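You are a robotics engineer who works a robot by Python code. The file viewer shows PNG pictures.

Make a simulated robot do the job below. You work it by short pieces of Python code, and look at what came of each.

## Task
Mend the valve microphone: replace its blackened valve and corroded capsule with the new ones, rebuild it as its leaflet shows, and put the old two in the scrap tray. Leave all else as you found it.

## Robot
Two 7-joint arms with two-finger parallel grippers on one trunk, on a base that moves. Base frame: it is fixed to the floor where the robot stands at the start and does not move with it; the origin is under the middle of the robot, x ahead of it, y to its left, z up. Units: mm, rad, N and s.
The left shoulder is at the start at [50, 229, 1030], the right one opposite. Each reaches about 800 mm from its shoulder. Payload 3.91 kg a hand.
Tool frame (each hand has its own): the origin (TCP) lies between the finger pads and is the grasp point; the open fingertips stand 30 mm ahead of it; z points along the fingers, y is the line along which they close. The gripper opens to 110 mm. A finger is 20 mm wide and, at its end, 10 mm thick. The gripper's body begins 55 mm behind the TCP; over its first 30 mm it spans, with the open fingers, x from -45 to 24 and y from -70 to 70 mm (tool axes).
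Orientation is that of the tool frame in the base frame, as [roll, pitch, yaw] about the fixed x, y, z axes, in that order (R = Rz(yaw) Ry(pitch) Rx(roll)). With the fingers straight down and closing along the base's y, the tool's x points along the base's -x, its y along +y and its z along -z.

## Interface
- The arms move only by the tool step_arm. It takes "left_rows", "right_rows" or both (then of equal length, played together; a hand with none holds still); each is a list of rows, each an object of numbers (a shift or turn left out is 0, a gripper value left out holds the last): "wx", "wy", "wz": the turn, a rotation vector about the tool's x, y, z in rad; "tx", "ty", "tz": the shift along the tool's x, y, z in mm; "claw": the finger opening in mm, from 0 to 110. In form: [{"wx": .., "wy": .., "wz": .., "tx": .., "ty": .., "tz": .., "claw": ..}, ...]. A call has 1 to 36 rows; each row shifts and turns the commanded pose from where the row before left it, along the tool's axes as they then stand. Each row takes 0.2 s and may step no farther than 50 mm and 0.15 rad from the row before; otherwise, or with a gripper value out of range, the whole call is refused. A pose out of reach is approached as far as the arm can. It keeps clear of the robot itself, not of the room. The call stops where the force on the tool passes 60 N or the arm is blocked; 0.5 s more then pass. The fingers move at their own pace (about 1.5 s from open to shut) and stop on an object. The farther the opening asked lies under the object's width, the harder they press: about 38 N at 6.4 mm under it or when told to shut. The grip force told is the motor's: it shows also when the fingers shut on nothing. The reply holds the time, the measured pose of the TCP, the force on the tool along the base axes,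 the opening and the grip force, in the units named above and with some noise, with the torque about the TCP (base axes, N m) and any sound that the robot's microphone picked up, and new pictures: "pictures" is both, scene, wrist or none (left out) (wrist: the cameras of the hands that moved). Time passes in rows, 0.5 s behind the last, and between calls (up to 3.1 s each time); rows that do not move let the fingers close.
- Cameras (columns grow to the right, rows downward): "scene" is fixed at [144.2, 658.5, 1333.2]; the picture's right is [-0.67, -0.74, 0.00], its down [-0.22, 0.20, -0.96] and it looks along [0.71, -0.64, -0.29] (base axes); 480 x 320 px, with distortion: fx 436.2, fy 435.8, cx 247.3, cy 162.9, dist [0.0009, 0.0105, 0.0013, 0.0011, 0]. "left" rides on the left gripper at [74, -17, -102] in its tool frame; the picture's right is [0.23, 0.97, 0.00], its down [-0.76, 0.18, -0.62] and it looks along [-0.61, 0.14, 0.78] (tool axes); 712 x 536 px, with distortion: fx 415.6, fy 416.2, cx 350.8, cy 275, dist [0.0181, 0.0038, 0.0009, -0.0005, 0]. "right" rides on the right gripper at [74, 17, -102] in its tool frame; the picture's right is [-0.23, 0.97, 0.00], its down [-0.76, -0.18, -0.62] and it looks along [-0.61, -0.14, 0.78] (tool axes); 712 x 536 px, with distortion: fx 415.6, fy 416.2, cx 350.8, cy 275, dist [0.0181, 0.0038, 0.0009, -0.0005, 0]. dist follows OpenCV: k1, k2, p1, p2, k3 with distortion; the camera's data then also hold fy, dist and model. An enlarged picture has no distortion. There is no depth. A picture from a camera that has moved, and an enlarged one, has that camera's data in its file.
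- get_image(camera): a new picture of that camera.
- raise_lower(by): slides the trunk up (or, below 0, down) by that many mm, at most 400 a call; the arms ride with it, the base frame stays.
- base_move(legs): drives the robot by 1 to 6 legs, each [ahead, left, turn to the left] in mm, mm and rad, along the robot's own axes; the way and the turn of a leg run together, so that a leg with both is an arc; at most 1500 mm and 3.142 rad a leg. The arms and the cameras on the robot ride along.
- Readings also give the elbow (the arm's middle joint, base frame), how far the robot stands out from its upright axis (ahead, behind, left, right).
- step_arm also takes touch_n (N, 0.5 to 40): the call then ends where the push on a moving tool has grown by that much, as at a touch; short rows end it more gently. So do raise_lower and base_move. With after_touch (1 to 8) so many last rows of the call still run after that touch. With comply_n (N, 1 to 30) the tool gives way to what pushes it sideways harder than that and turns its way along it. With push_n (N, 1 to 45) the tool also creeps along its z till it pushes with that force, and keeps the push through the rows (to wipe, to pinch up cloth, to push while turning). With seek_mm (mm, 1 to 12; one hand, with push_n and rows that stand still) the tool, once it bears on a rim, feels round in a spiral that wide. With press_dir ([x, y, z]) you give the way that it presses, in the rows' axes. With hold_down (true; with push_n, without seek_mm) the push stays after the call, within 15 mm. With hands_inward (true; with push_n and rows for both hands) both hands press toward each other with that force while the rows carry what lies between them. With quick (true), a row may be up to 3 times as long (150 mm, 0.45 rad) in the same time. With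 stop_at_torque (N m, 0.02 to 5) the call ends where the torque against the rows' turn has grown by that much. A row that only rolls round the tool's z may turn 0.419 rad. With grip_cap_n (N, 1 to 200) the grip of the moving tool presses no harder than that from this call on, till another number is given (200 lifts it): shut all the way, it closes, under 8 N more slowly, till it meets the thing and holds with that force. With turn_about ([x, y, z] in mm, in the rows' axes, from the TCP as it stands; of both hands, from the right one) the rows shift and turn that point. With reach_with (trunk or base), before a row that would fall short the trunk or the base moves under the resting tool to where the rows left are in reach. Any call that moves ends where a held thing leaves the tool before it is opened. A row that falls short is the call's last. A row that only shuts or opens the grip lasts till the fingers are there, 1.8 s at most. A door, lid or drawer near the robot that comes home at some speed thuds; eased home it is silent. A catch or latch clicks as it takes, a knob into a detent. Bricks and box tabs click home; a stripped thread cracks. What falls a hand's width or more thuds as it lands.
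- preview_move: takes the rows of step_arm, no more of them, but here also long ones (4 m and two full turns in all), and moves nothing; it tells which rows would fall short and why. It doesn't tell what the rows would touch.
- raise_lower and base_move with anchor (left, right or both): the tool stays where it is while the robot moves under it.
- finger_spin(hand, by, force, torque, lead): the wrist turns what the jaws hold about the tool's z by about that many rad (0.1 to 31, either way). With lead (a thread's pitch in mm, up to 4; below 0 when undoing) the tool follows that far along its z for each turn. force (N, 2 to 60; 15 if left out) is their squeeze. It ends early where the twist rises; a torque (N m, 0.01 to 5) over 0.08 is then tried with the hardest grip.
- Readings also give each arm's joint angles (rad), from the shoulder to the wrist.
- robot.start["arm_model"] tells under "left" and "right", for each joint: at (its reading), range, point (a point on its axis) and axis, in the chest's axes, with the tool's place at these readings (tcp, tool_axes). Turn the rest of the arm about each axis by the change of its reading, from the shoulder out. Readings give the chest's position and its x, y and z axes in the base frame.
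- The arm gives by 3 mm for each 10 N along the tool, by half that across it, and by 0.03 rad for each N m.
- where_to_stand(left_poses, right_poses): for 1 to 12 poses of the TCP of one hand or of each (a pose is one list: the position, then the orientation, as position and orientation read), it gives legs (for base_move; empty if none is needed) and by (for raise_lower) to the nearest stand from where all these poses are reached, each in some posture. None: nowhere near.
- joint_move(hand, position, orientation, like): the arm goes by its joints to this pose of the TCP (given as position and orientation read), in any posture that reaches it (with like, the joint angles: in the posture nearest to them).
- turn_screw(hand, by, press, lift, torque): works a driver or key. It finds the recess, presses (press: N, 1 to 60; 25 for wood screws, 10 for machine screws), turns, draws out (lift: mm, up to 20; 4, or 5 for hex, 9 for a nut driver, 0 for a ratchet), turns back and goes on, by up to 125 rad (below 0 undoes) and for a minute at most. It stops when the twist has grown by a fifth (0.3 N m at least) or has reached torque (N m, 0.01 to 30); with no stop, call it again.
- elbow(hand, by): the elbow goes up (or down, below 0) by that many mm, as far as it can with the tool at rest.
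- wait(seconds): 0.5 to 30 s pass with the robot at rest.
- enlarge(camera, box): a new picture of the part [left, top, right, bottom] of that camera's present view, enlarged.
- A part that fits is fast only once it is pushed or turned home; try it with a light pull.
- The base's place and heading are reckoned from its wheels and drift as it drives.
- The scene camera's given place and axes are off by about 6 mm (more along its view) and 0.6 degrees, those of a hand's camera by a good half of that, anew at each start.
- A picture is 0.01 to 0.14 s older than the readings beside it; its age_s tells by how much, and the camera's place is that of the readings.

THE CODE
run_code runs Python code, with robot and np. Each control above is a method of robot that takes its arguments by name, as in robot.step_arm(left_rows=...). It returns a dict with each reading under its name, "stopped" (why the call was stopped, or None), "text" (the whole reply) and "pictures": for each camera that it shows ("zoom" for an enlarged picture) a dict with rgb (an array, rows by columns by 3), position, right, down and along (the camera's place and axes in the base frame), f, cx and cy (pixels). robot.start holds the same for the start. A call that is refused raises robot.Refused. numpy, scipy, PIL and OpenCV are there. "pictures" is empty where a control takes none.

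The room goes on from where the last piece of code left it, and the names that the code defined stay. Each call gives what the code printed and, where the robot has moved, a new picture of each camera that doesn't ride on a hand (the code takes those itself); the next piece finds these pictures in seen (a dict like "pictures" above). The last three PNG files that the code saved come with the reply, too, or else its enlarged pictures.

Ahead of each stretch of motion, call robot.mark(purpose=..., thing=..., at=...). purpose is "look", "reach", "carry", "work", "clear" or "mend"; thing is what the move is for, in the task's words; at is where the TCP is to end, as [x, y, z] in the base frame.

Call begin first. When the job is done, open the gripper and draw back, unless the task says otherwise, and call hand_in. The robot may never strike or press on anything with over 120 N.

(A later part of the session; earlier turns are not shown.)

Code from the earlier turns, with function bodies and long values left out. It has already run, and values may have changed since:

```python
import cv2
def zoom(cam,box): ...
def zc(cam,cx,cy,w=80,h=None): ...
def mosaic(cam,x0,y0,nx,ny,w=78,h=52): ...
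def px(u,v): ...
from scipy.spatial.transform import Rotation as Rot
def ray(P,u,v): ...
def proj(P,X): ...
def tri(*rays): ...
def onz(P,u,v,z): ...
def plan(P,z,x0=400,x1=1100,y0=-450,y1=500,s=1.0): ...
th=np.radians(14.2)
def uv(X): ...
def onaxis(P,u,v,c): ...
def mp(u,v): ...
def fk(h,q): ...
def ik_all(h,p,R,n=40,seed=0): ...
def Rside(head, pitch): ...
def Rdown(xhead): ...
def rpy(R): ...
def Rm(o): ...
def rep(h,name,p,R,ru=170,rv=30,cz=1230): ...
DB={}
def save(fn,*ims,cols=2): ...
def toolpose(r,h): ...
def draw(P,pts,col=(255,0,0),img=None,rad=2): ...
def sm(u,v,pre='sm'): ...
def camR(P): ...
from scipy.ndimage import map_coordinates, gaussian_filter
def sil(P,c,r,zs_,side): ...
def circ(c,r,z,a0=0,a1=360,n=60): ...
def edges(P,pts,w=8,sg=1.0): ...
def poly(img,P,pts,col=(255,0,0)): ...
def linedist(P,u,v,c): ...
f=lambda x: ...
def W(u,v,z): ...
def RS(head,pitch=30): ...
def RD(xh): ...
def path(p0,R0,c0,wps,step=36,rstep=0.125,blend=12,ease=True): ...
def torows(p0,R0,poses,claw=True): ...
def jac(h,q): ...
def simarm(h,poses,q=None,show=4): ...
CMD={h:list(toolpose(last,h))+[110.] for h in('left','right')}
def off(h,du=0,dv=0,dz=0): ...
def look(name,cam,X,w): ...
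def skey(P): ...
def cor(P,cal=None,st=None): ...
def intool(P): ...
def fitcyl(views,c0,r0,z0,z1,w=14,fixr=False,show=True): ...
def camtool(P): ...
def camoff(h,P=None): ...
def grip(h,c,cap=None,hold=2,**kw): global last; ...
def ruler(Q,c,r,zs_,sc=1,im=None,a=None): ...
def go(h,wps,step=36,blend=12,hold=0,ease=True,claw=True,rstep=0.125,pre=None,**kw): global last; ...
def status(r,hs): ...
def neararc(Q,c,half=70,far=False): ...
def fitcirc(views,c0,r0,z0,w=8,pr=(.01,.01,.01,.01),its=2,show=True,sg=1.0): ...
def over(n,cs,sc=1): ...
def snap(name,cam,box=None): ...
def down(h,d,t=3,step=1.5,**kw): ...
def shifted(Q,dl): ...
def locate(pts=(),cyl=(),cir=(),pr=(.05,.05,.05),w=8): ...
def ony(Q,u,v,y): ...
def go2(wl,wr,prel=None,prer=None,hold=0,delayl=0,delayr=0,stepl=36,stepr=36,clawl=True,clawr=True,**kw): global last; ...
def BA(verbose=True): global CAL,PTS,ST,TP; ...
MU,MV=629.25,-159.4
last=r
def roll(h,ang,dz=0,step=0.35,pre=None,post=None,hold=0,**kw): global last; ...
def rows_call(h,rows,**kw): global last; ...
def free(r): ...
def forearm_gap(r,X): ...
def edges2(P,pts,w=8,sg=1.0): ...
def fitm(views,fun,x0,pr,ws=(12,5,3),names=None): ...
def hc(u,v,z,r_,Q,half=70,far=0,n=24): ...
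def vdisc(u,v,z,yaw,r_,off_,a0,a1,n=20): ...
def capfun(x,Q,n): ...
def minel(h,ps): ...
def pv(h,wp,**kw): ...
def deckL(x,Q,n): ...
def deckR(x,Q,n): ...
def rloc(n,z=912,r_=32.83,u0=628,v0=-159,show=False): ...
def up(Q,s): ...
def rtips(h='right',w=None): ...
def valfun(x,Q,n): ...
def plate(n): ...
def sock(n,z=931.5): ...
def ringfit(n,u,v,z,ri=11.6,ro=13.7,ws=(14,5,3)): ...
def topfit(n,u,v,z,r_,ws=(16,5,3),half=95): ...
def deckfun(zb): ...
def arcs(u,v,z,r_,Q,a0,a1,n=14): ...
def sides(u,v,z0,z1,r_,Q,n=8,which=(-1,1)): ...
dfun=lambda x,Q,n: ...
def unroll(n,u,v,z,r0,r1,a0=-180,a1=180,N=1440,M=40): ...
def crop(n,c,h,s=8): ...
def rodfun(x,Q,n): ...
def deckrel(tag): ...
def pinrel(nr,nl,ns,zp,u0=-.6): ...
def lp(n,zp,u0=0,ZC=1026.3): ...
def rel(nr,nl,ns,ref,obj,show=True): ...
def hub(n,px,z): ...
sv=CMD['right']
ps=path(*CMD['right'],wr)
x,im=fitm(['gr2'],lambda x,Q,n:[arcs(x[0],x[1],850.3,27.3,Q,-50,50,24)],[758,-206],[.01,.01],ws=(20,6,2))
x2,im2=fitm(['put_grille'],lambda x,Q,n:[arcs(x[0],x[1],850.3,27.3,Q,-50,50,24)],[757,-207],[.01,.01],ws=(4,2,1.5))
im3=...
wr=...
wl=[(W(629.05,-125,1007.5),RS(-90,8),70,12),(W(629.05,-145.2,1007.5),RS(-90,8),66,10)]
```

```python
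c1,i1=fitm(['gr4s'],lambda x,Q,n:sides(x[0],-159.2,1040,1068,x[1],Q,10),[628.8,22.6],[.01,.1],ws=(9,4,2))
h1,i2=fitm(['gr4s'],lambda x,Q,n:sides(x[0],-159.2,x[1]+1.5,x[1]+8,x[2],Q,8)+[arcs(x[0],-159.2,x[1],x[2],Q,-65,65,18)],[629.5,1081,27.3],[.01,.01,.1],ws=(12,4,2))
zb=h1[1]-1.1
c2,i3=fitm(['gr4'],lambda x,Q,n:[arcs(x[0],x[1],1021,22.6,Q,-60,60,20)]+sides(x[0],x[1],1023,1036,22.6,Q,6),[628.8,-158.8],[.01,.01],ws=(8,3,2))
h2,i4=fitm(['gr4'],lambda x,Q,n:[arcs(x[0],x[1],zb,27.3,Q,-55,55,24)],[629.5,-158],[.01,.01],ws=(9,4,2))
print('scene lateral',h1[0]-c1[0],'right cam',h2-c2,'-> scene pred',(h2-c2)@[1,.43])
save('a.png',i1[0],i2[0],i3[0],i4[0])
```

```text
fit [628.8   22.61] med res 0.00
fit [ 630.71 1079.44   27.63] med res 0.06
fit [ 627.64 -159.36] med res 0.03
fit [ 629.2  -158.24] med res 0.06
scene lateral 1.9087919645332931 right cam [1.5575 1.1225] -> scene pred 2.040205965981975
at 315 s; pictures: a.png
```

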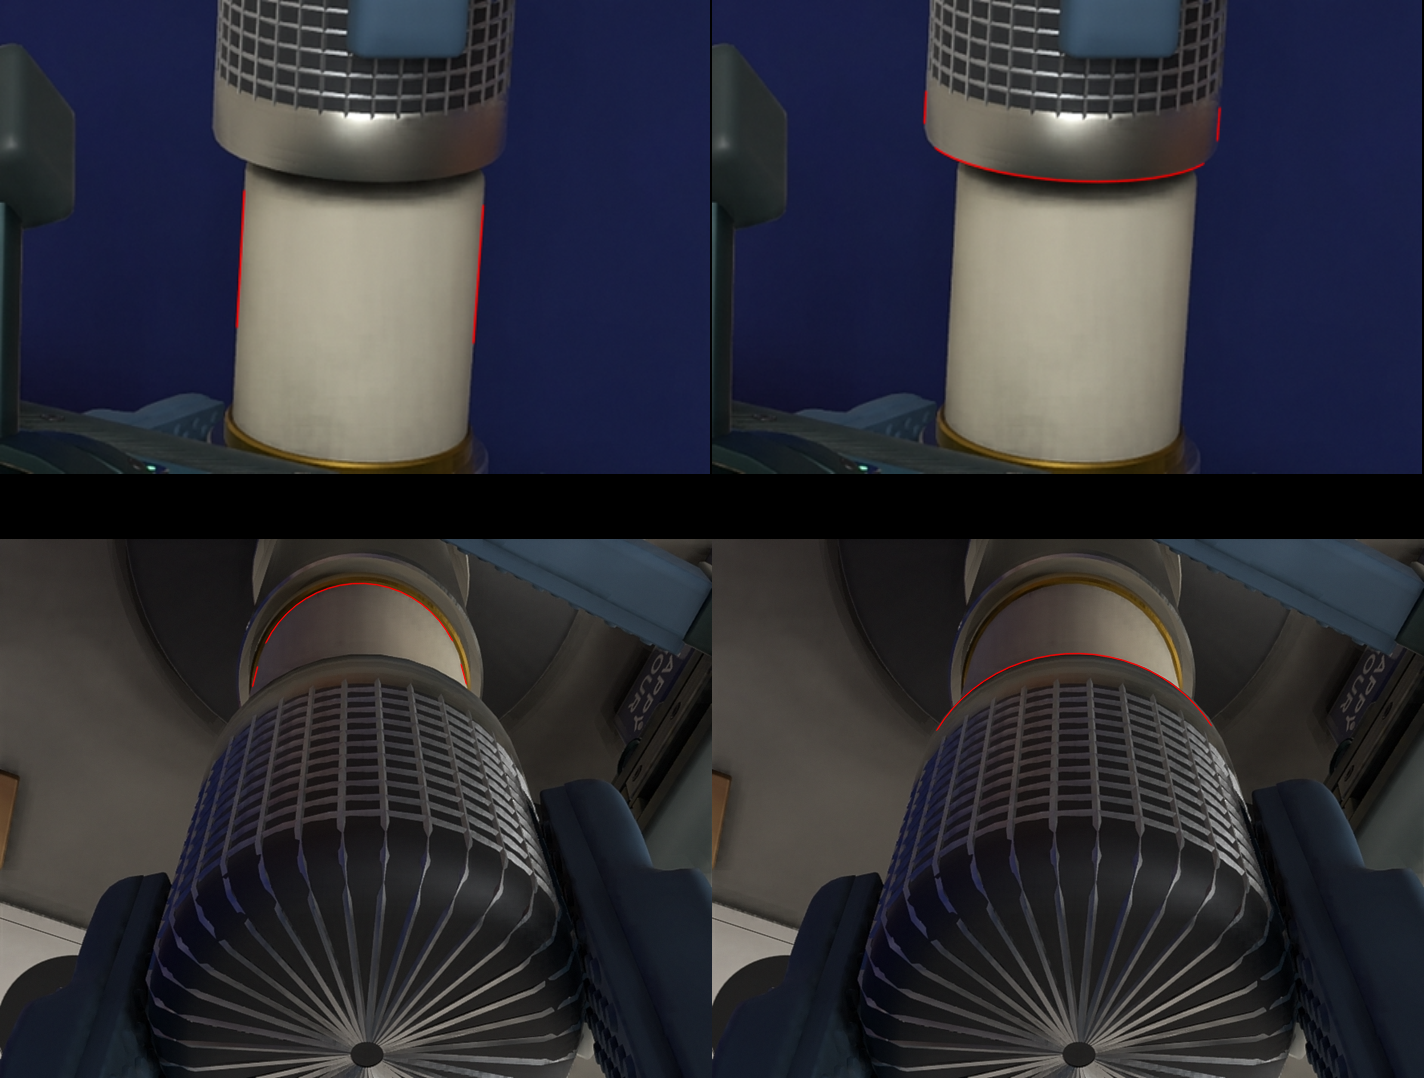

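```python
robot.mark(purpose='reach',thing='body tube',at=list(CMD['left'][0]))
r=grip('left',40,cap=200,hold=1)
robot.mark(purpose='carry',thing='mesh head',at=list(W(627.3,-159.7,1076)))
r=go('right',[(W(627.3,-159.7,1133),None,None,2),(W(627.3,-159.7,1124),None,None,4),(W(627.3,-159.7,1080.5),None,None,10)],blend=.5,ease=False,claw=False,touch_n=4,hold=1)
a=look('gr5','right',W(MU-10,MV-7,1025),220); b=look('gr5l','left',W(MU,MV+10,1022),270); c=look('gr5s','scene',W(MU,MV,1030),60)
save('a.png',a,b,cv2.resize(c['rgb'],None,fx=1.48,fy=1.48))
```

```text
left t=315.9 uvz [ 629.1 -144.2 1006.6] err [ 0.1  1.  -0.9] rot [ 0.001 -0.     0.001] F [-1.2 -0.4 -0.6] T [ 0.01 -0.01 -0.05] w 53.5 g 38.3 elb [ 472.  300. 1040.] q [ 0.95  0.12 -1.26  1.29  2.17 -0.52  1.86] chest 1216.8
right t=318.9 uvz [ 627.9 -160.3 1080.4] err [ 0.6 -0.6 -0.1] rot [-0.008 -0.003  0.003] F [ 0.   0.2 -0.3] T [0.   0.01 0.  ] w 53.5 g 37.9 elb [ 439. -392. 1247.] q [ 1.7   0.83 -1.57  1.79 -1.47  1.65 -2.8 ] chest 1216.8
at 319 s; pictures: scene, a.png
```

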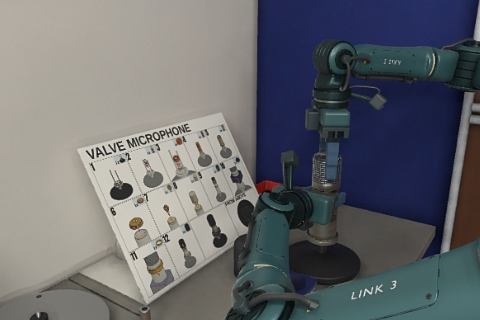

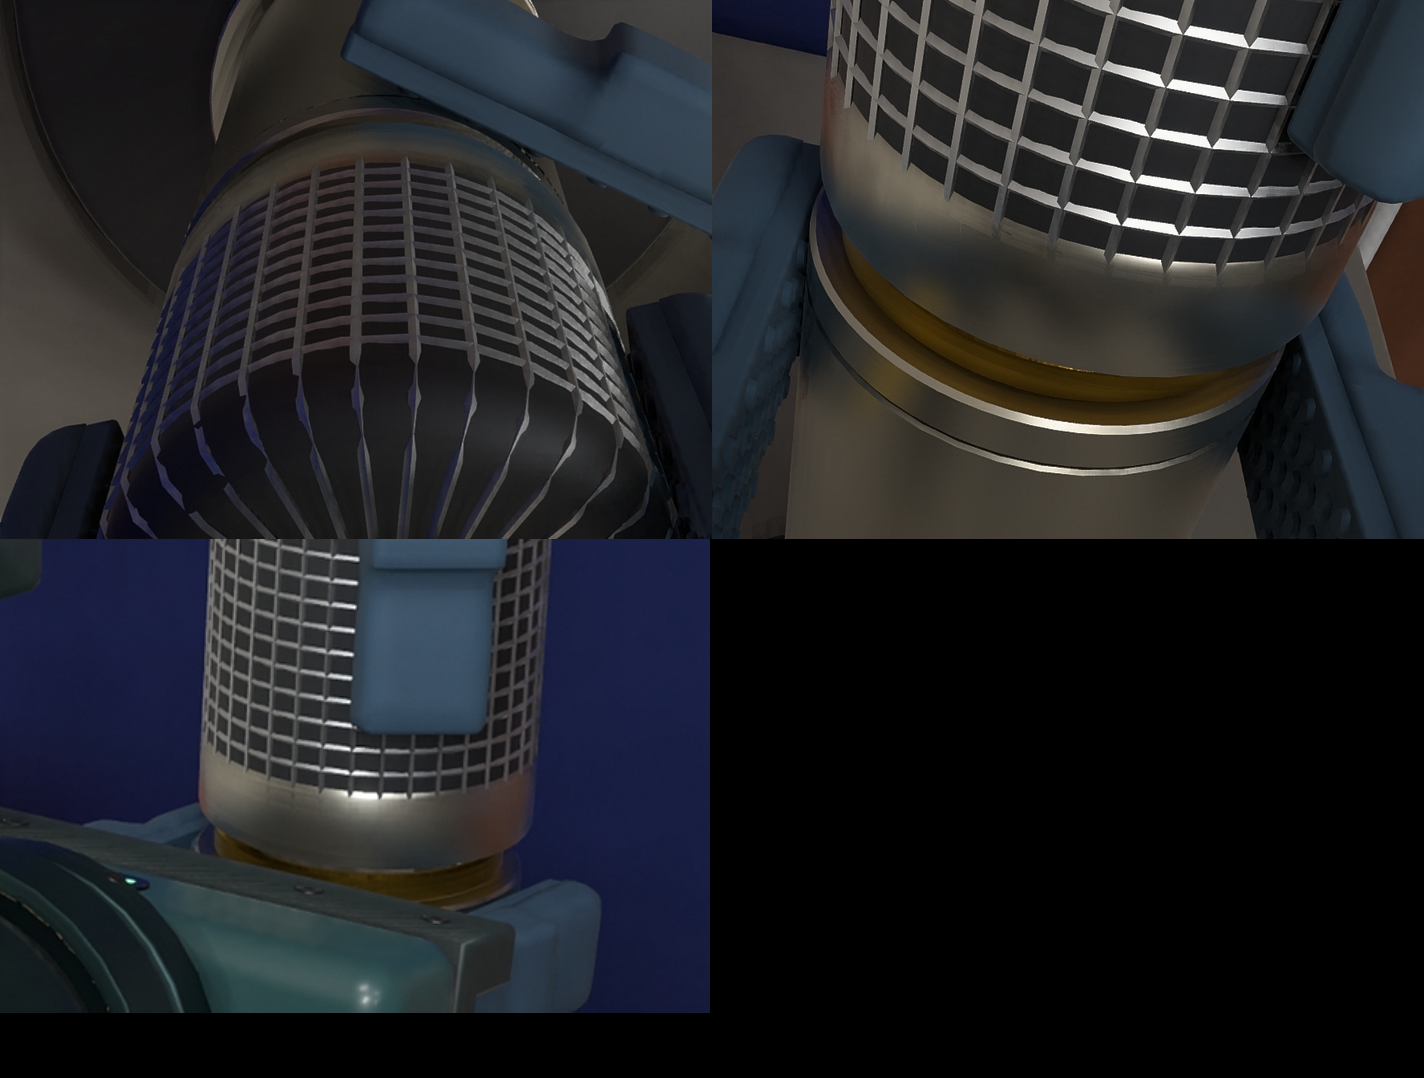

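```python
d1,i1=fitm(['gr5l'],lambda x,Q,n:[arcs(x[0],-159.2,x[1],27.25,Q,-70,70,30)],[629.3,1016.5],[.01,.01],ws=(6,3,2))
h1,i2=fitm(['gr5l'],lambda x,Q,n:[arcs(x[0],-159.2,x[1],27.25,Q,-70,70,30)]+sides(x[0],-159.2,x[1]+2,x[1]+7,27.3,Q,6),[628.6,1024],[.01,.01],ws=(12,4,2))
h2,i3=fitm(['gr5s'],lambda x,Q,n:sides(x[0],-159.2,x[1]+1.5,x[1]+8,x[2],Q,8)+[arcs(x[0],-159.2,x[1],x[2],Q,-65,65,18)],[628,1025,27.3],[.01,.01,.1],ws=(9,4,2))
d3,i4=fitm(['gr5'],lambda x,Q,n:[arcs(x[0],x[1],1016.0,27.25,Q,-65,15,24)],[627.8,-159.2],[.01,.01],ws=(9,4,2))
h3,i5=fitm(['gr5'],lambda x,Q,n:[arcs(x[0],x[1],1016+h1[1]-d1[1],27.25,Q,-60,60,24)],[627.6,-159.2],[.01,.01],ws=(9,4,2))
print('left',h1-d1,'scene',h2[0]-628.9,'right',h3-d3)
save('a.png',i1[0],i2[0],i3[0],i4[0],i5[0])
```

```text
fit [ 629.25 1016.15] med res 0.02
fit [ 628.2  1024.19] med res 0.04
fit [ 628.28 1024.17   27.58] med res 0.04
fit [ 628.52 -159.66] med res 0.02
fit [ 626.96 -159.57] med res 0.05
left [-1.0527  8.0433] scene -0.6153957850291363 right [-1.5604  0.0949]
at 319 s; pictures: a.png
```

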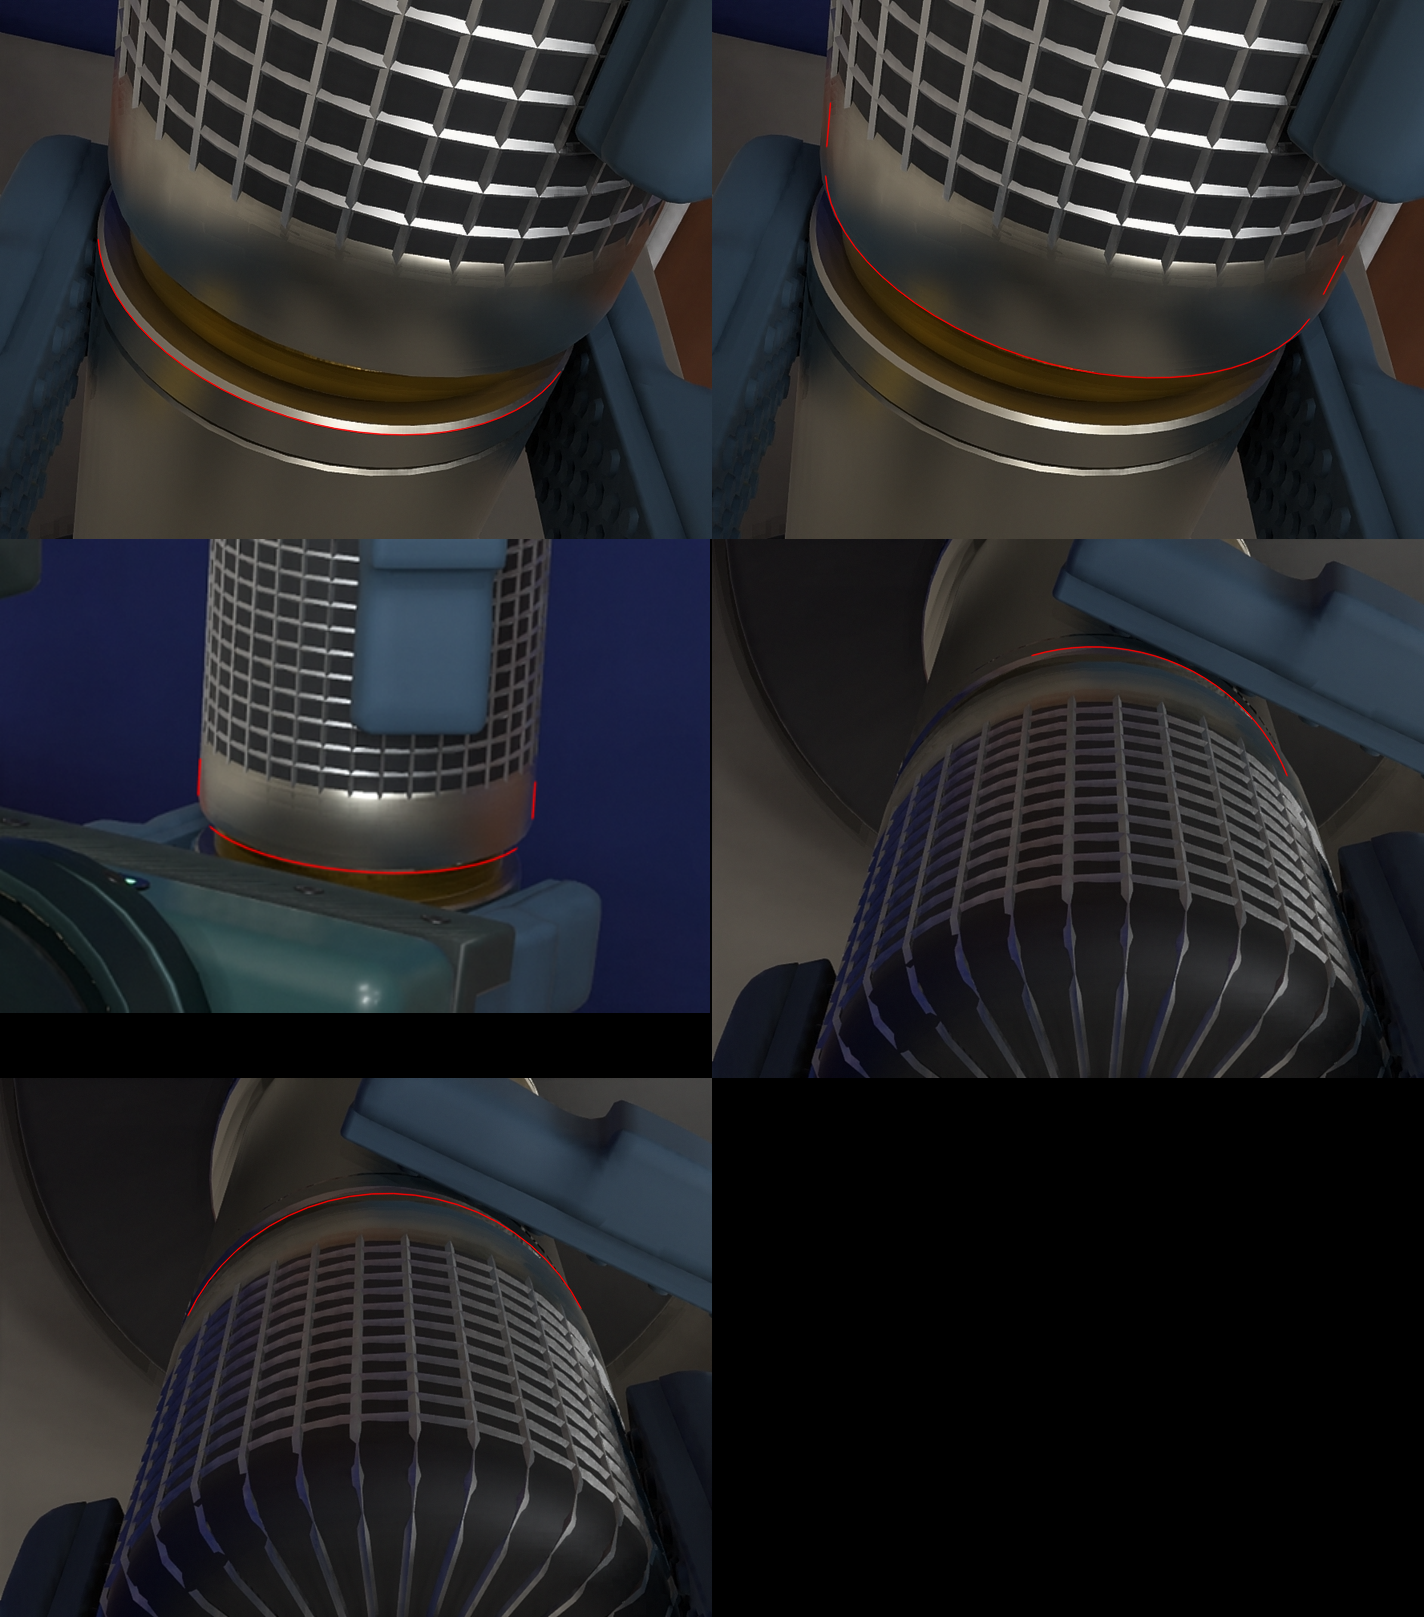

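```python
def headgap(tag,dz0,show=True):
    n='hg'+tag; b=look(n,'left',W(MU,MV+10,1020),270)
    d1,i1=fitm([n],lambda x,Q,n:[arcs(x[0],-159.2,x[1],27.25,Q,-70,70,30)],[629.25,1016.15],[.01,.01],ws=(3,2,1.5))
    h1,i2=fitm([n],lambda x,Q,n:[arcs(x[0],-159.2,x[1],27.25,Q,-65,65,30)],[629.2,d1[1]+dz0],[.01,.01],ws=(10,4,2))
    print('head-deck',(h1-d1).round(2)); 
    if show: save('a.png',b,i2[0])
    return h1-d1
robot.mark(purpose='work',thing='mesh head',at=list(W(628.1,-160,1073)))
r=go('right',[(W(628.1,-160.0,1079.5),None,None,0.6),(W(628.1,-160.0,1071.5),None,None,0.8)],ease=False,claw=False,touch_n=4)
g=headgap('0',4)
```

```text
right t=321.6 uvz [ 628.  -160.1 1075.7] err [-0.1 -0.1  0. ] rot [-0.006 -0.001  0.002] F [-0.1 -0.6  0.7] T [ 0.04  0.04 -0.01] w 53.5 g 38.1 elb [ 440. -393. 1242.] q [ 1.69  0.83 -1.58  1.78 -1.48  1.64 -2.8 ] chest 1216.7
  >> ["stopped in row 11 (right hand): the force on the tool changed by as much as was asked; the commanded pose now lies on the row's line, as far along as the tool got"]
fit [ 629.23 1016.14] med res 0.00
fit [ 629.21 1019.66] med res 0.03
head-deck [-0.02  3.52]
at 322 s; pictures: scene, a.png
```

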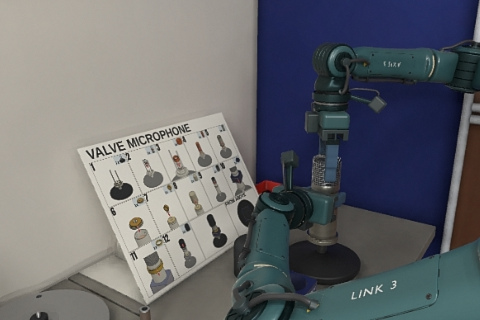

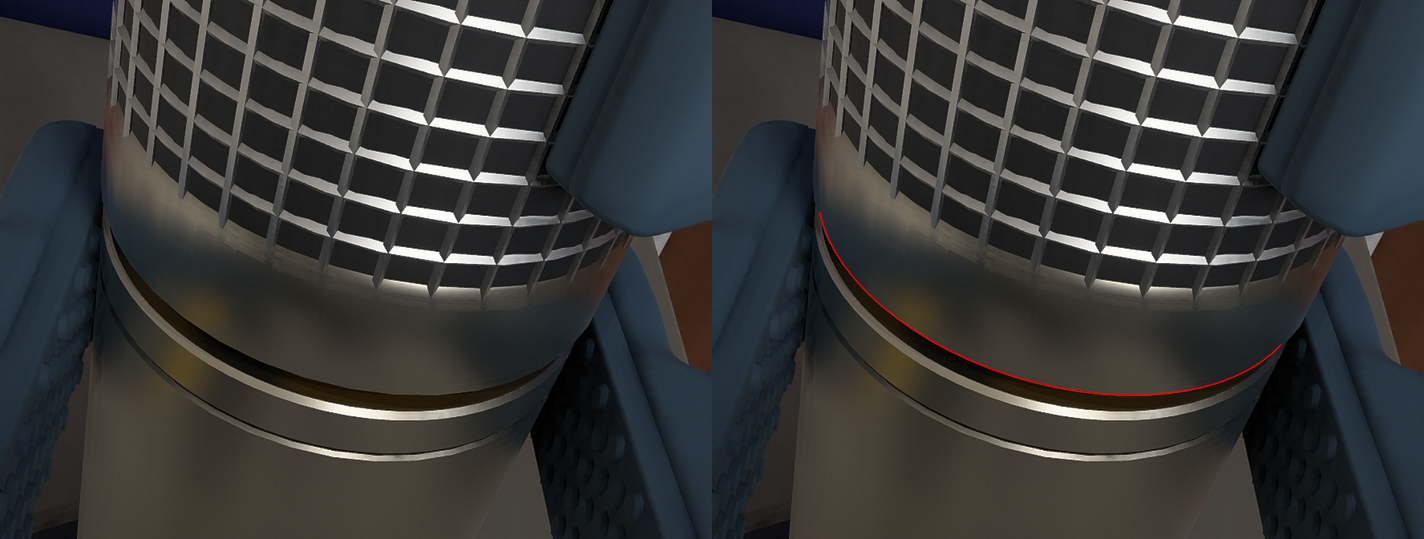

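```python
d0,_=fitm(['L11z'],lambda x,Q,n:[arcs(x[0],-159.2,x[1],27.25,Q,-65,65,30)],[629.3,1016.15],[.01,.01],ws=(3,2,1.5))
def screw(angs,e=0.,push=0.,pitch=1.,hold=0,tail=(),**kw):
    """clockwise rolls about the point e along the tool's x; push mm down first"""
    global last
    rows=[{'tz':push}] if push else []
    for a in angs: rows.append({'wz':a,'tx':e*(1-np.cos(a)),'ty':-e*np.sin(a),'tz':pitch*a/2/np.pi})
    rows+=[{}]*hold+list(tail)
    return rows_call('right',rows,**kw)
CMD['right'][0]=W(628.1,-160,1075.9)
angs=[.1,.18,.26]+[.34]*14+[.22,.1]; print(sum(angs))
print(robot.preview_move(right_rows=[{'wz':a} for a in angs])['text'])
r=screw(angs,e=-1.3,push=1.6,stop_at_torque=0.25,grip_cap_n=16)
g=headgap('1',2.7)
```

```text
fit [ 629.72 1016.14] med res 0.03
5.62
every row is in reach
right t=326.0 uvz [ 628.  -161.5 1074.4] err [-0.8 -1.   1. ] rot [-0.004 -0.     0.009] F [-1.3 -1.   5.1] T [-0.04  0.05  0.02] w 53.6 g 16.3 elb [ 435. -390. 1269.] q [ 1.82  0.83 -1.74  1.78 -1.4   1.55  2.8 ] chest 1215.9
fit [ 629.25 1016.11] med res 0.00
fit [ 629.27 1017.48] med res 0.05
head-deck [0.02 1.37]
at 326 s; pictures: scene, a.png
```

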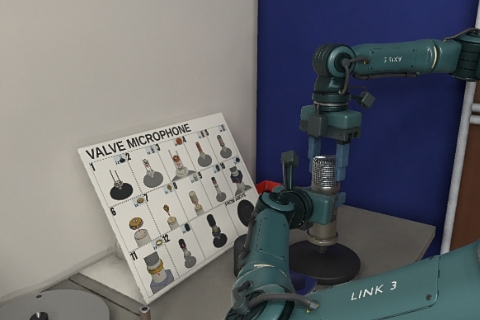

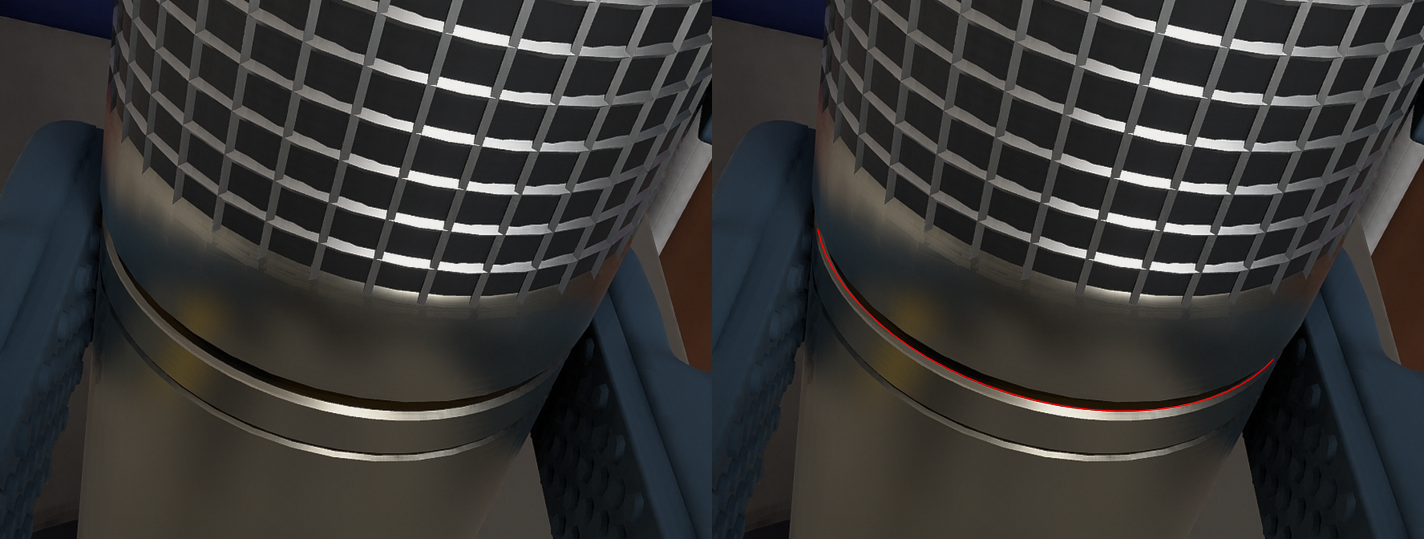

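```python
def back(total,target,w=64):
    """open, wind back by total, ending at target"""
    p0,R0,_=CMD['right']; angs=np.array([.25]+[.415]*12+[.25]); angs*=total/angs.sum(); assert angs.max()<=.419,angs.max()
    rows=[{'claw':w}]; p,R=p0,R0
    for k,a in enumerate(angs):
        q=p0+(target-p0)*min(1,(k+1)/4); t=R.T@(q-p); rows.append({'wz':-a,'tx':t[0],'ty':t[1],'tz':t[2]}); p=q; R=R@Rot.from_rotvec([0,0,-a]).as_matrix()
    return rows+[{'claw':42}]
r=rows_call('right',back(5.52,W(628.7,-159.3,1073.5)),grip_cap_n=16)
angs=[.15,.28]+[.36]*13+[.27,.14]; print(sum(angs))
r=screw(angs,push=0,stop_at_torque=0.25)
def prof(n):
    Q=cor(DB[n]); zs=np.arange(1014,1023,.05); out=0
    for a in np.linspace(-25,25,11):
        P=np.array([arcs(629.25,-159.2,z,27.25,Q,a,a,1)[0] for z in zs]); q=proj(Q,P); out=out+map_coordinates(Q['rgb'].astype(float).mean(2),[q[:,1],q[:,0]],order=1)/11
    g=np.gradient(gaussian_filter(out,2)); from scipy.signal import find_peaks
    print(n,[(round(zs[i],2),round(g[i],1)) for i in find_peaks(np.abs(g),height=.7)[0]])
b=look('hg2','left',W(MU,MV+10,1020),270)
for n in ('L11z','L10z','hg0','hg1','hg2'): prof(n)
save('a.png',b)
```

```text
right t=331.1 uvz [ 629.9 -160.8 1074.2] err [ 1.2 -1.5  0.7] rot [-0.007  0.004  0.01 ] F [-0.1 -0.7  0.2] T [-0.   -0.04 -0.01] w 53.6 g 15.3 elb [ 442. -390. 1239.] q [ 1.67  0.83 -1.55  1.78 -1.49  1.65 -2.71] chest 1216.4
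5.52
right t=335.0 uvz [ 627.3 -159.3 1071. ] err [-1.4 -0.  -1.6] rot [-0.001 -0.    -0.   ] F [ 0.1 -0.3  3.6] T [-0.02  0.01  0.06] w 53.2 g 15.3 elb [ 436. -388. 1265.] q [ 1.82  0.83 -1.75  1.78 -1.4   1.55  2.81] chest 1214.2
L11z [(np.float64(1016.2), np.float64(9.7)), (np.float64(1016.8), np.float64(-10.2))]
L10z [(np.float64(1016.85), np.float64(12.7)), (np.float64(1017.45), np.float64(-12.1))]
hg0 [(np.float64(1016.15), np.float64(18.5)), (np.float64(1017.45), np.float64(-21.7)), (np.float64(1019.7), np.float64(7.8))]
hg1 [(np.float64(1016.15), np.float64(17.0)), (np.float64(1016.5), np.float64(-1.6)), (np.float64(1017.4), np.float64(-19.5)), (np.float64(1018.8), np.float64(7.7))]
hg2 [(np.float64(1016.15), np.float64(15.9)), (np.float64(1016.95), np.float64(-0.8)), (np.float64(1017.45), np.float64(-20.2)), (np.float64(1017.9), np.float64(8.0))]
at 335 s; pictures: scene, a.png
```

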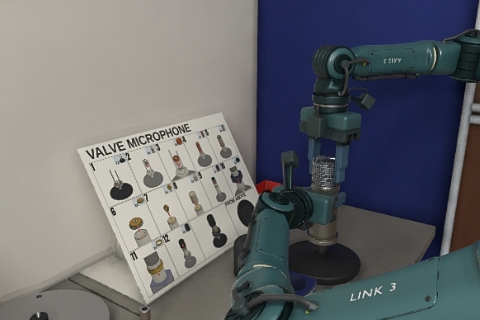

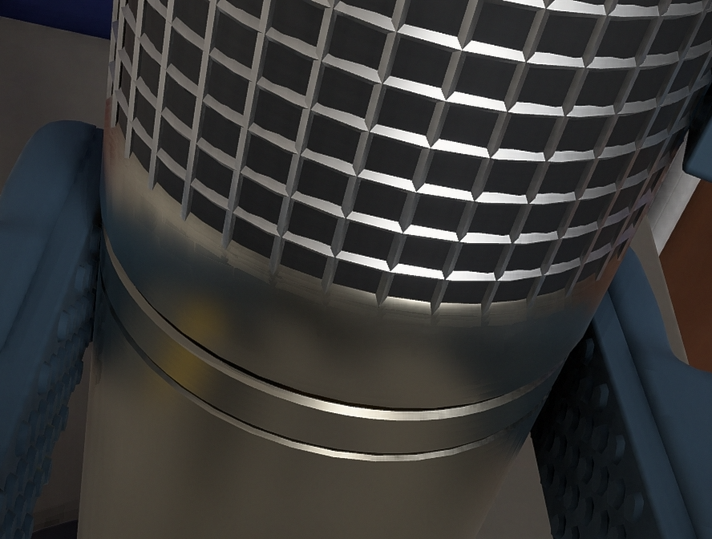

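```python
r=rows_call('right',back(5.52,W(628.7,-159.3,1072.8)),grip_cap_n=16)
r=screw(angs,push=0,stop_at_torque=0.25)
b=look('hg3','left',W(MU,MV+10,1020),270); prof('hg3')
save('a.png',b)
```

```text
right t=339.7 uvz [ 630.4 -158.6 1071.2] err [ 1.7  0.7 -1.6] rot [-0.006 -0.     0.009] F [ 0.9 -0.5 -0.1] T [0.02 0.04 0.  ] w 53.4 g 14.0 elb [ 439. -393. 1235.] q [ 1.66  0.83 -1.56  1.78 -1.49  1.65 -2.71] chest 1216.2
right t=343.5 uvz [ 629.6 -159.4 1071.3] err [ 0.9 -0.1 -0.6] rot [-0.004  0.002  0.006] F [ 0.3  0.8 -0.9] T [0.02 0.   0.01] w 53.4 g 14.2 elb [ 439. -389. 1263.] q [ 1.8   0.82 -1.73  1.78 -1.42  1.55  2.8 ] chest 1215.1
hg3 [(np.float64(1016.15), np.float64(15.0)), (np.float64(1016.5), np.float64(-1.5)), (np.float64(1017.05), np.float64(-12.5))]
at 343 s; pictures: scene, a.png
```

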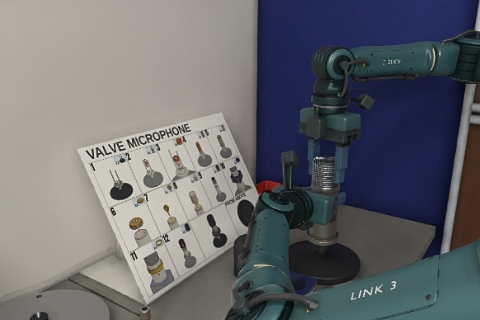

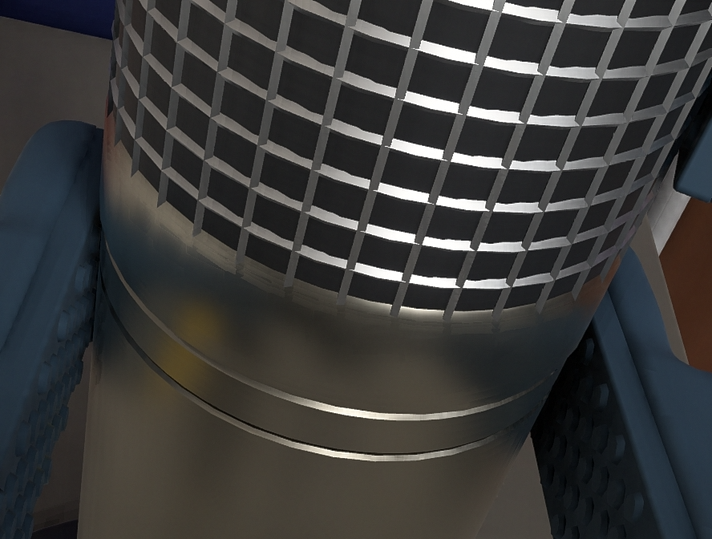

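```python
def back2(total,target,w=64):
    p0,R0,_=CMD['right']; n=int(np.ceil((total-.5)/.41)); angs=np.array([.25]+[(total-.5)/n]*n+[.25])
    rows=[{'claw':w}]; p,R=p0,R0
    for k,a in enumerate(angs):
        q=p0+(target-p0)*min(1,(k+1)/4); t=R.T@(q-p); rows.append({'wz':-a,'tx':t[0],'ty':t[1],'tz':t[2]}); p=q; R=R@Rot.from_rotvec([0,0,-a]).as_matrix()
    return rows+[{'claw':42}]
r=rows_call('right',back2(3.44,W(628.7,-159.3,1071.4)),grip_cap_n=20)
Rs0=CMD['right'][1].copy(); ps0=CMD['right'][0].copy()
angs4=[.15,.3,.3,.25,.2,.15,.1,.08]+[.055]*27
r=screw(angs4,push=0,stop_at_torque=0.24)
p,R=toolpose(r,'right'); print('turned',Rot.from_matrix(Rs0.T@R).as_rotvec())
b=look('hg4','left',W(MU,MV+10,1020),270); prof('hg4')
save('a.png',b)
```

```text
right t=347.2 uvz [ 629.6 -159.2 1070.9] err [ 0.9  0.1 -0.5] rot [-0.009  0.002  0.005] F [0.6 0.4 0.7] T [0.   0.01 0.  ] w 53.6 g 18.1 elb [ 438. -390. 1248.] q [ 1.71  0.83 -1.62  1.78 -1.47  1.61 -0.62] chest 1216.9
STOPPED; CMD not updated
right t=353.6 uvz [ 628.8 -160.  1070.3] err [ 0.1 -0.7 -1.1] rot [ 0.002 -0.003 -2.196] F [-1.3  1.  -0.8] T [ 0.06 -0.02 -0.23] w 53.7 g 18.7 elb [ 439. -387. 1258.] q [ 1.76  0.83 -1.68  1.78 -1.44  1.58  1.57] chest 1214.2
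  >> ['stopped in row 22 (right hand): the torque grew by the amount asked; the commanded pose is now the measured one']
turned [-0.003   0.0023  2.1963]
hg4 [(np.float64(1016.15), np.float64(14.9)), (np.float64(1016.75), np.float64(-13.6))]
at 354 s; pictures: scene, a.png
```

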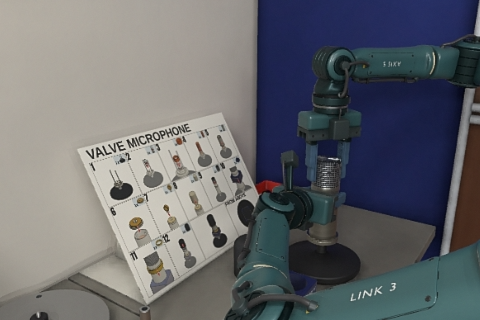

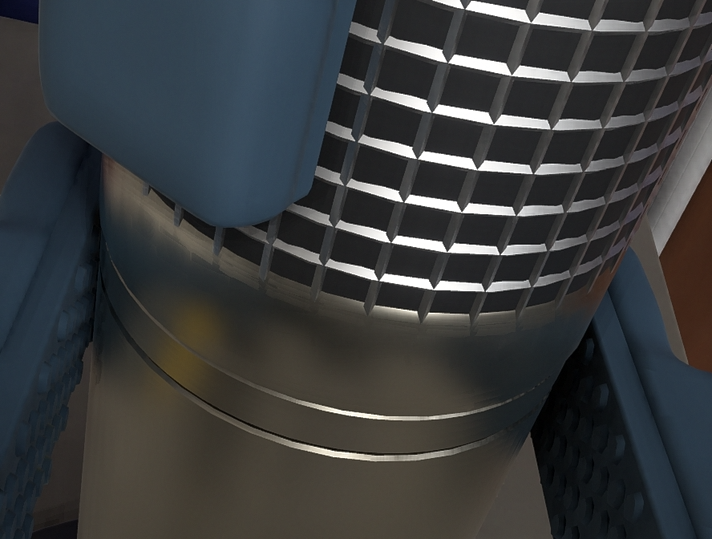

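```python
p,R=toolpose(last,'right'); CMD['right']=[W(628.7,-159.6,1070.8),Rdown(np.arctan2(R[1,0],R[0,0])),42]
print(np.degrees(np.arctan2(R[1,0],R[0,0])-th))
wr=[(W(628.7,-159.6,1130),None,None,22),(W(738,-240,1225),RD(-36),84)]
wl=[(W(629.05,-100,1012),RS(-90,14),78,18),(W(620,-10,960),RS(-90,28),86),(W(618,2.5,915),RS(-90),86,24),(W(618,2.5,877.4),None,84,14)]
if pv('right',wr) and pv('left',wl):
    robot.mark(purpose='reach',thing='flag',at=list(W(618,2.5,877.4)))
    r=go2(wl,wr,prel=72,prer=72,hold=1)
    a=snap('fl1','left'); b=snap('fl1r','right'); c=look('fl1s','scene',W(MU,MV,985),170)
    save('a.png',a,DB['put_flag'],b,c)
```

```text
-35.74321309691895
elbow v [-391. -390. -388. -384. -378. -368. -354. -335. -327.] 
j4 [1.78 1.76 1.74 1.67 1.54 1.39 1.21 1.01 0.94]
9 every row is in reach
elbow v [305. 322. 340. 362. 385. 406. 414. 414. 412. 409. 405. 403.] 
j4 [1.32 1.38 1.43 1.49 1.54 1.58 1.59 1.56 1.53 1.5  1.46 1.45]
12 every row is in reach
left t=357.1 uvz [619.    3.7 876.7] err [ 1.   1.2 -0.7] rot [-0.003  0.    -0.004] F [-1.2  0.1  0.2] T [-0.   -0.02  0.01] w 84.4 g 0.1 elb [ 453.  405. 1055.] q [ 0.96  0.47 -1.48  1.44  2.04 -0.59  1.94] chest 1216.8
right t=357.1 uvz [ 739.9 -239.9 1224.3] err [ 1.9  0.1 -0.7] rot [-0.004 -0.001  0.012] F [ 0.9 -0.3  0.3] T [ 0.01 -0.   -0.01] w 83.5 g 0.0 elb [ 471. -327. 1318.] q [ 1.95  0.57 -1.6   0.93 -1.42  1.9   1.  ] chest 1216.8
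at 357 s; pictures: scene, a.png
```

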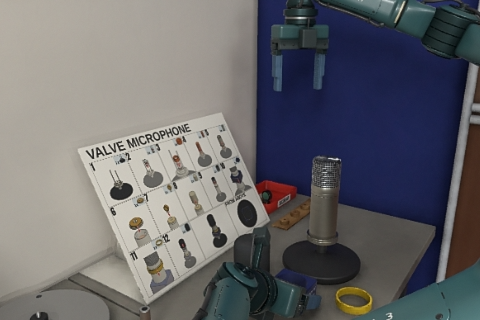

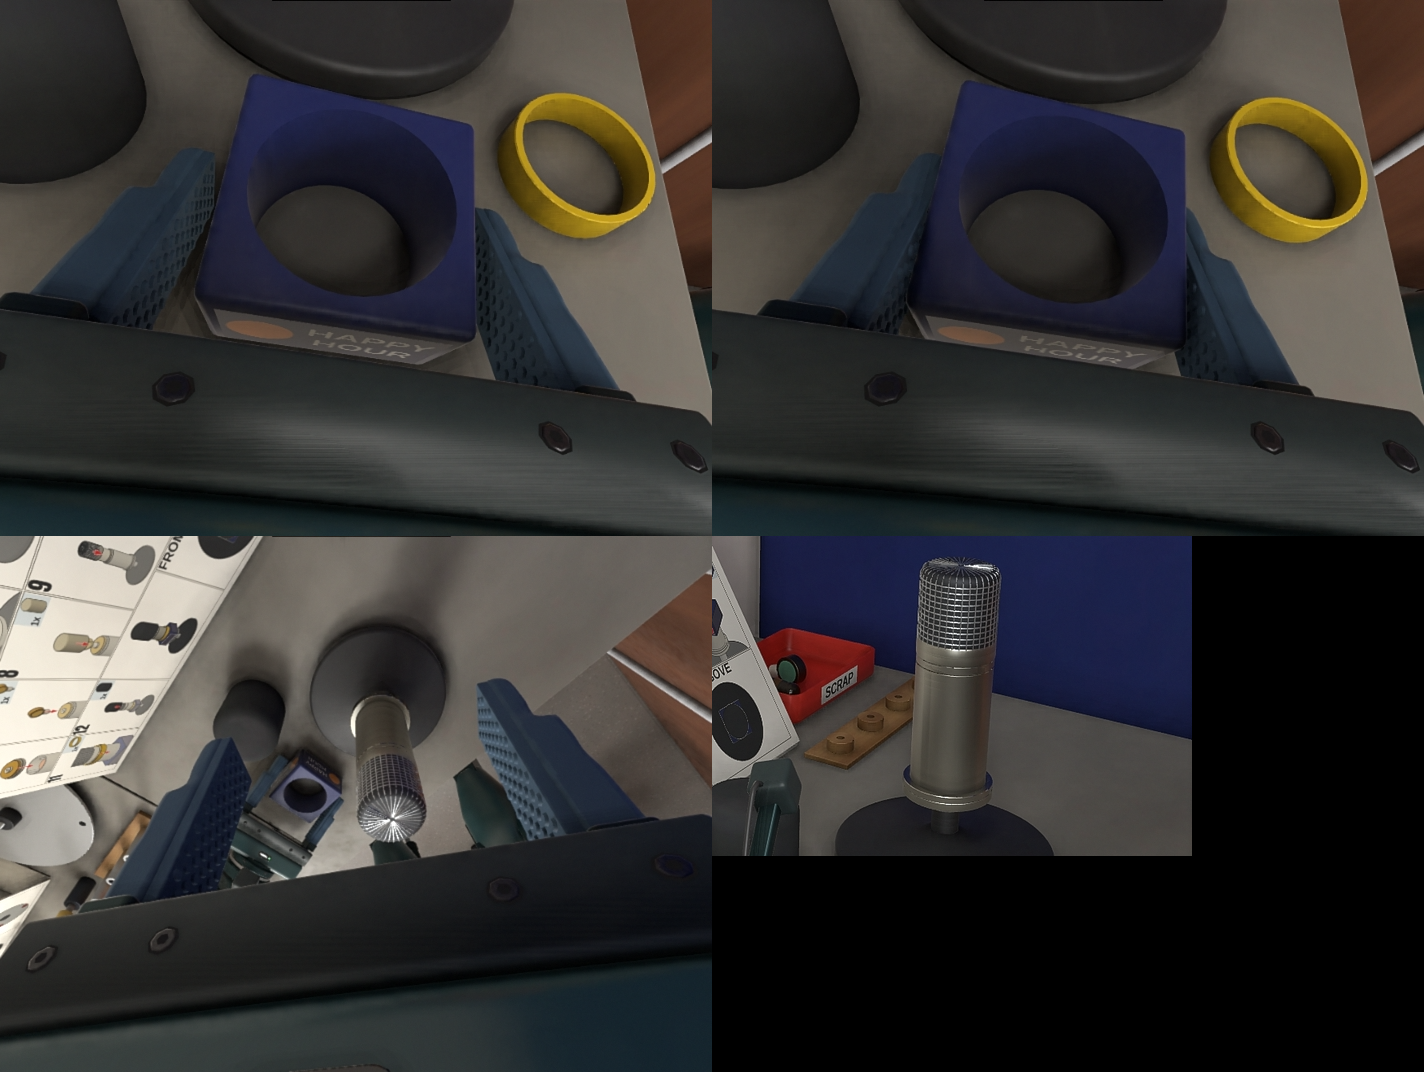

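```python
r=grip('left',55,cap=22,hold=1)
a=snap('fl2','left')
def bore(n,zt,h=40,r0=29.2,dv=-12,fixz=True):
    p=uv(DB[n]['cmd'][0])
    x,im=fitm([n],lambda x,Q,n:[hc(x[0],x[1],x[3],x[2],Q,180,0,60),hc(x[0],x[1],x[3]-x[4],x[2],Q,55,1,20)],[p[0],p[1]+dv,r0,zt,h],[.01,.01,.01,3 if fixz else .01,.01],ws=(10,4,2))
    print(n,'rel TCP',(x[:2]-p[:2]).round(2),'top',(x[3]-p[2]).round(2)); return x,im[0]
o=[bore('put_flag',890),bore('fl2',890),bore('hold_flag',1129+12.6),bore('L8',949+12.6)]
save('a.png',*[k[1] for k in o])
```

```text
left t=358.3 uvz [619.    3.6 876.9] err [ 1.   1.1 -0.5] rot [ 0.004  0.003 -0.005] F [-0.1  0.  -0.6] T [0.03 0.02 0.  ] w 69.4 g 22.0 elb [ 451.  405. 1056.] q [ 0.97  0.47 -1.48  1.44  2.03 -0.59  1.95] chest 1216.8
fit [618.32  -9.    28.77 890.    40.42] med res 0.01
put_flag rel TCP [  0.32 -11.5 ] top 12.6
fit [618.16 -10.79  29.08 890.    40.53] med res 0.06
fl2 rel TCP [  0.16 -13.29] top 12.6
fit [ 629.88 -158.73   28.8  1141.6    40.3 ] med res 0.01
hold_flag rel TCP [  0.3  -11.43] top 12.6
fit [ 629.89 -158.82   28.91  961.6    38.98] med res 0.06
L8 rel TCP [  0.31 -11.52] top 12.6
at 358 s; pictures: scene, a.png
```

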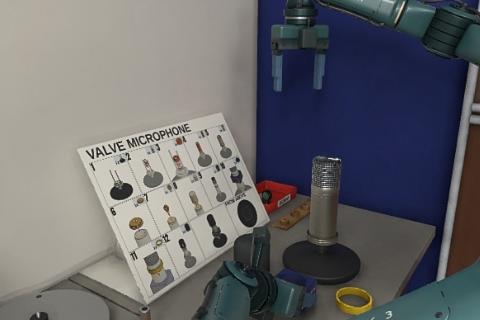

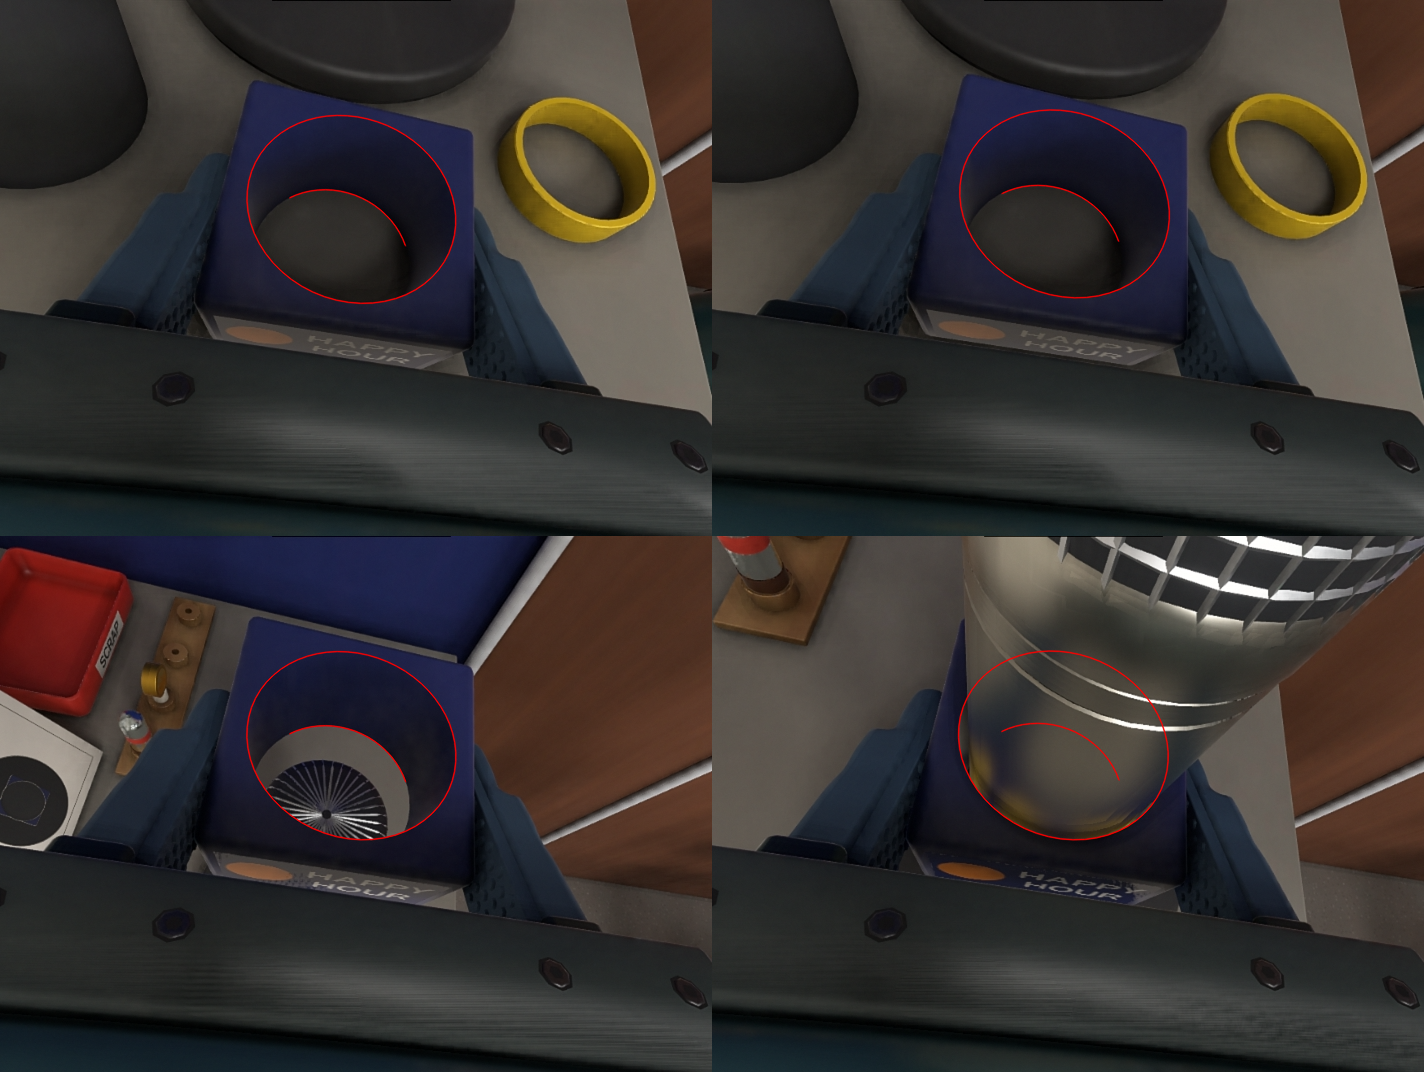

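```python
wl=[(W(618,2.5,930),None,None,26),(W(624,-50,1122),None,None),(W(629.3,-146.3,1126),None,None,30),(W(629.3,-146.3,1112),None,None,10)]
if pv('left',wl):
    robot.mark(purpose='carry',thing='flag',at=list(W(629.3,-146.3,948)))
    r=go('left',wl,claw=False,hold=1)
    a=look('fl3','left',W(MU,MV,1100),300); b=look('fl3r','right',W(MU,MV,1075),200); c=look('fl3s','scene',W(MU,MV,1080),90)
    save('a.png',a,b,c)
```

```text
elbow v [406. 413. 417. 416. 413. 409. 402. 395. 378. 351. 324. 302. 300. 300.] 
j4 [1.46 1.52 1.58 1.62 1.65 1.67 1.68 1.67 1.63 1.56 1.48 1.42 1.41 1.41]
14 every row is in reach
left t=361.4 uvz [ 629.5 -146.4 1111.5] err [ 0.2 -0.1 -0.5] rot [ 0.002  0.004 -0.004] F [-0.3  0.3 -0.4] T [ 0.01 -0.   -0.01] w 69.4 g 22.2 elb [ 527.  297. 1198.] q [ 1.51  0.12 -1.53  1.4   1.96 -0.62  2.62] chest 1219.4
at 361 s; pictures: scene, a.png
```

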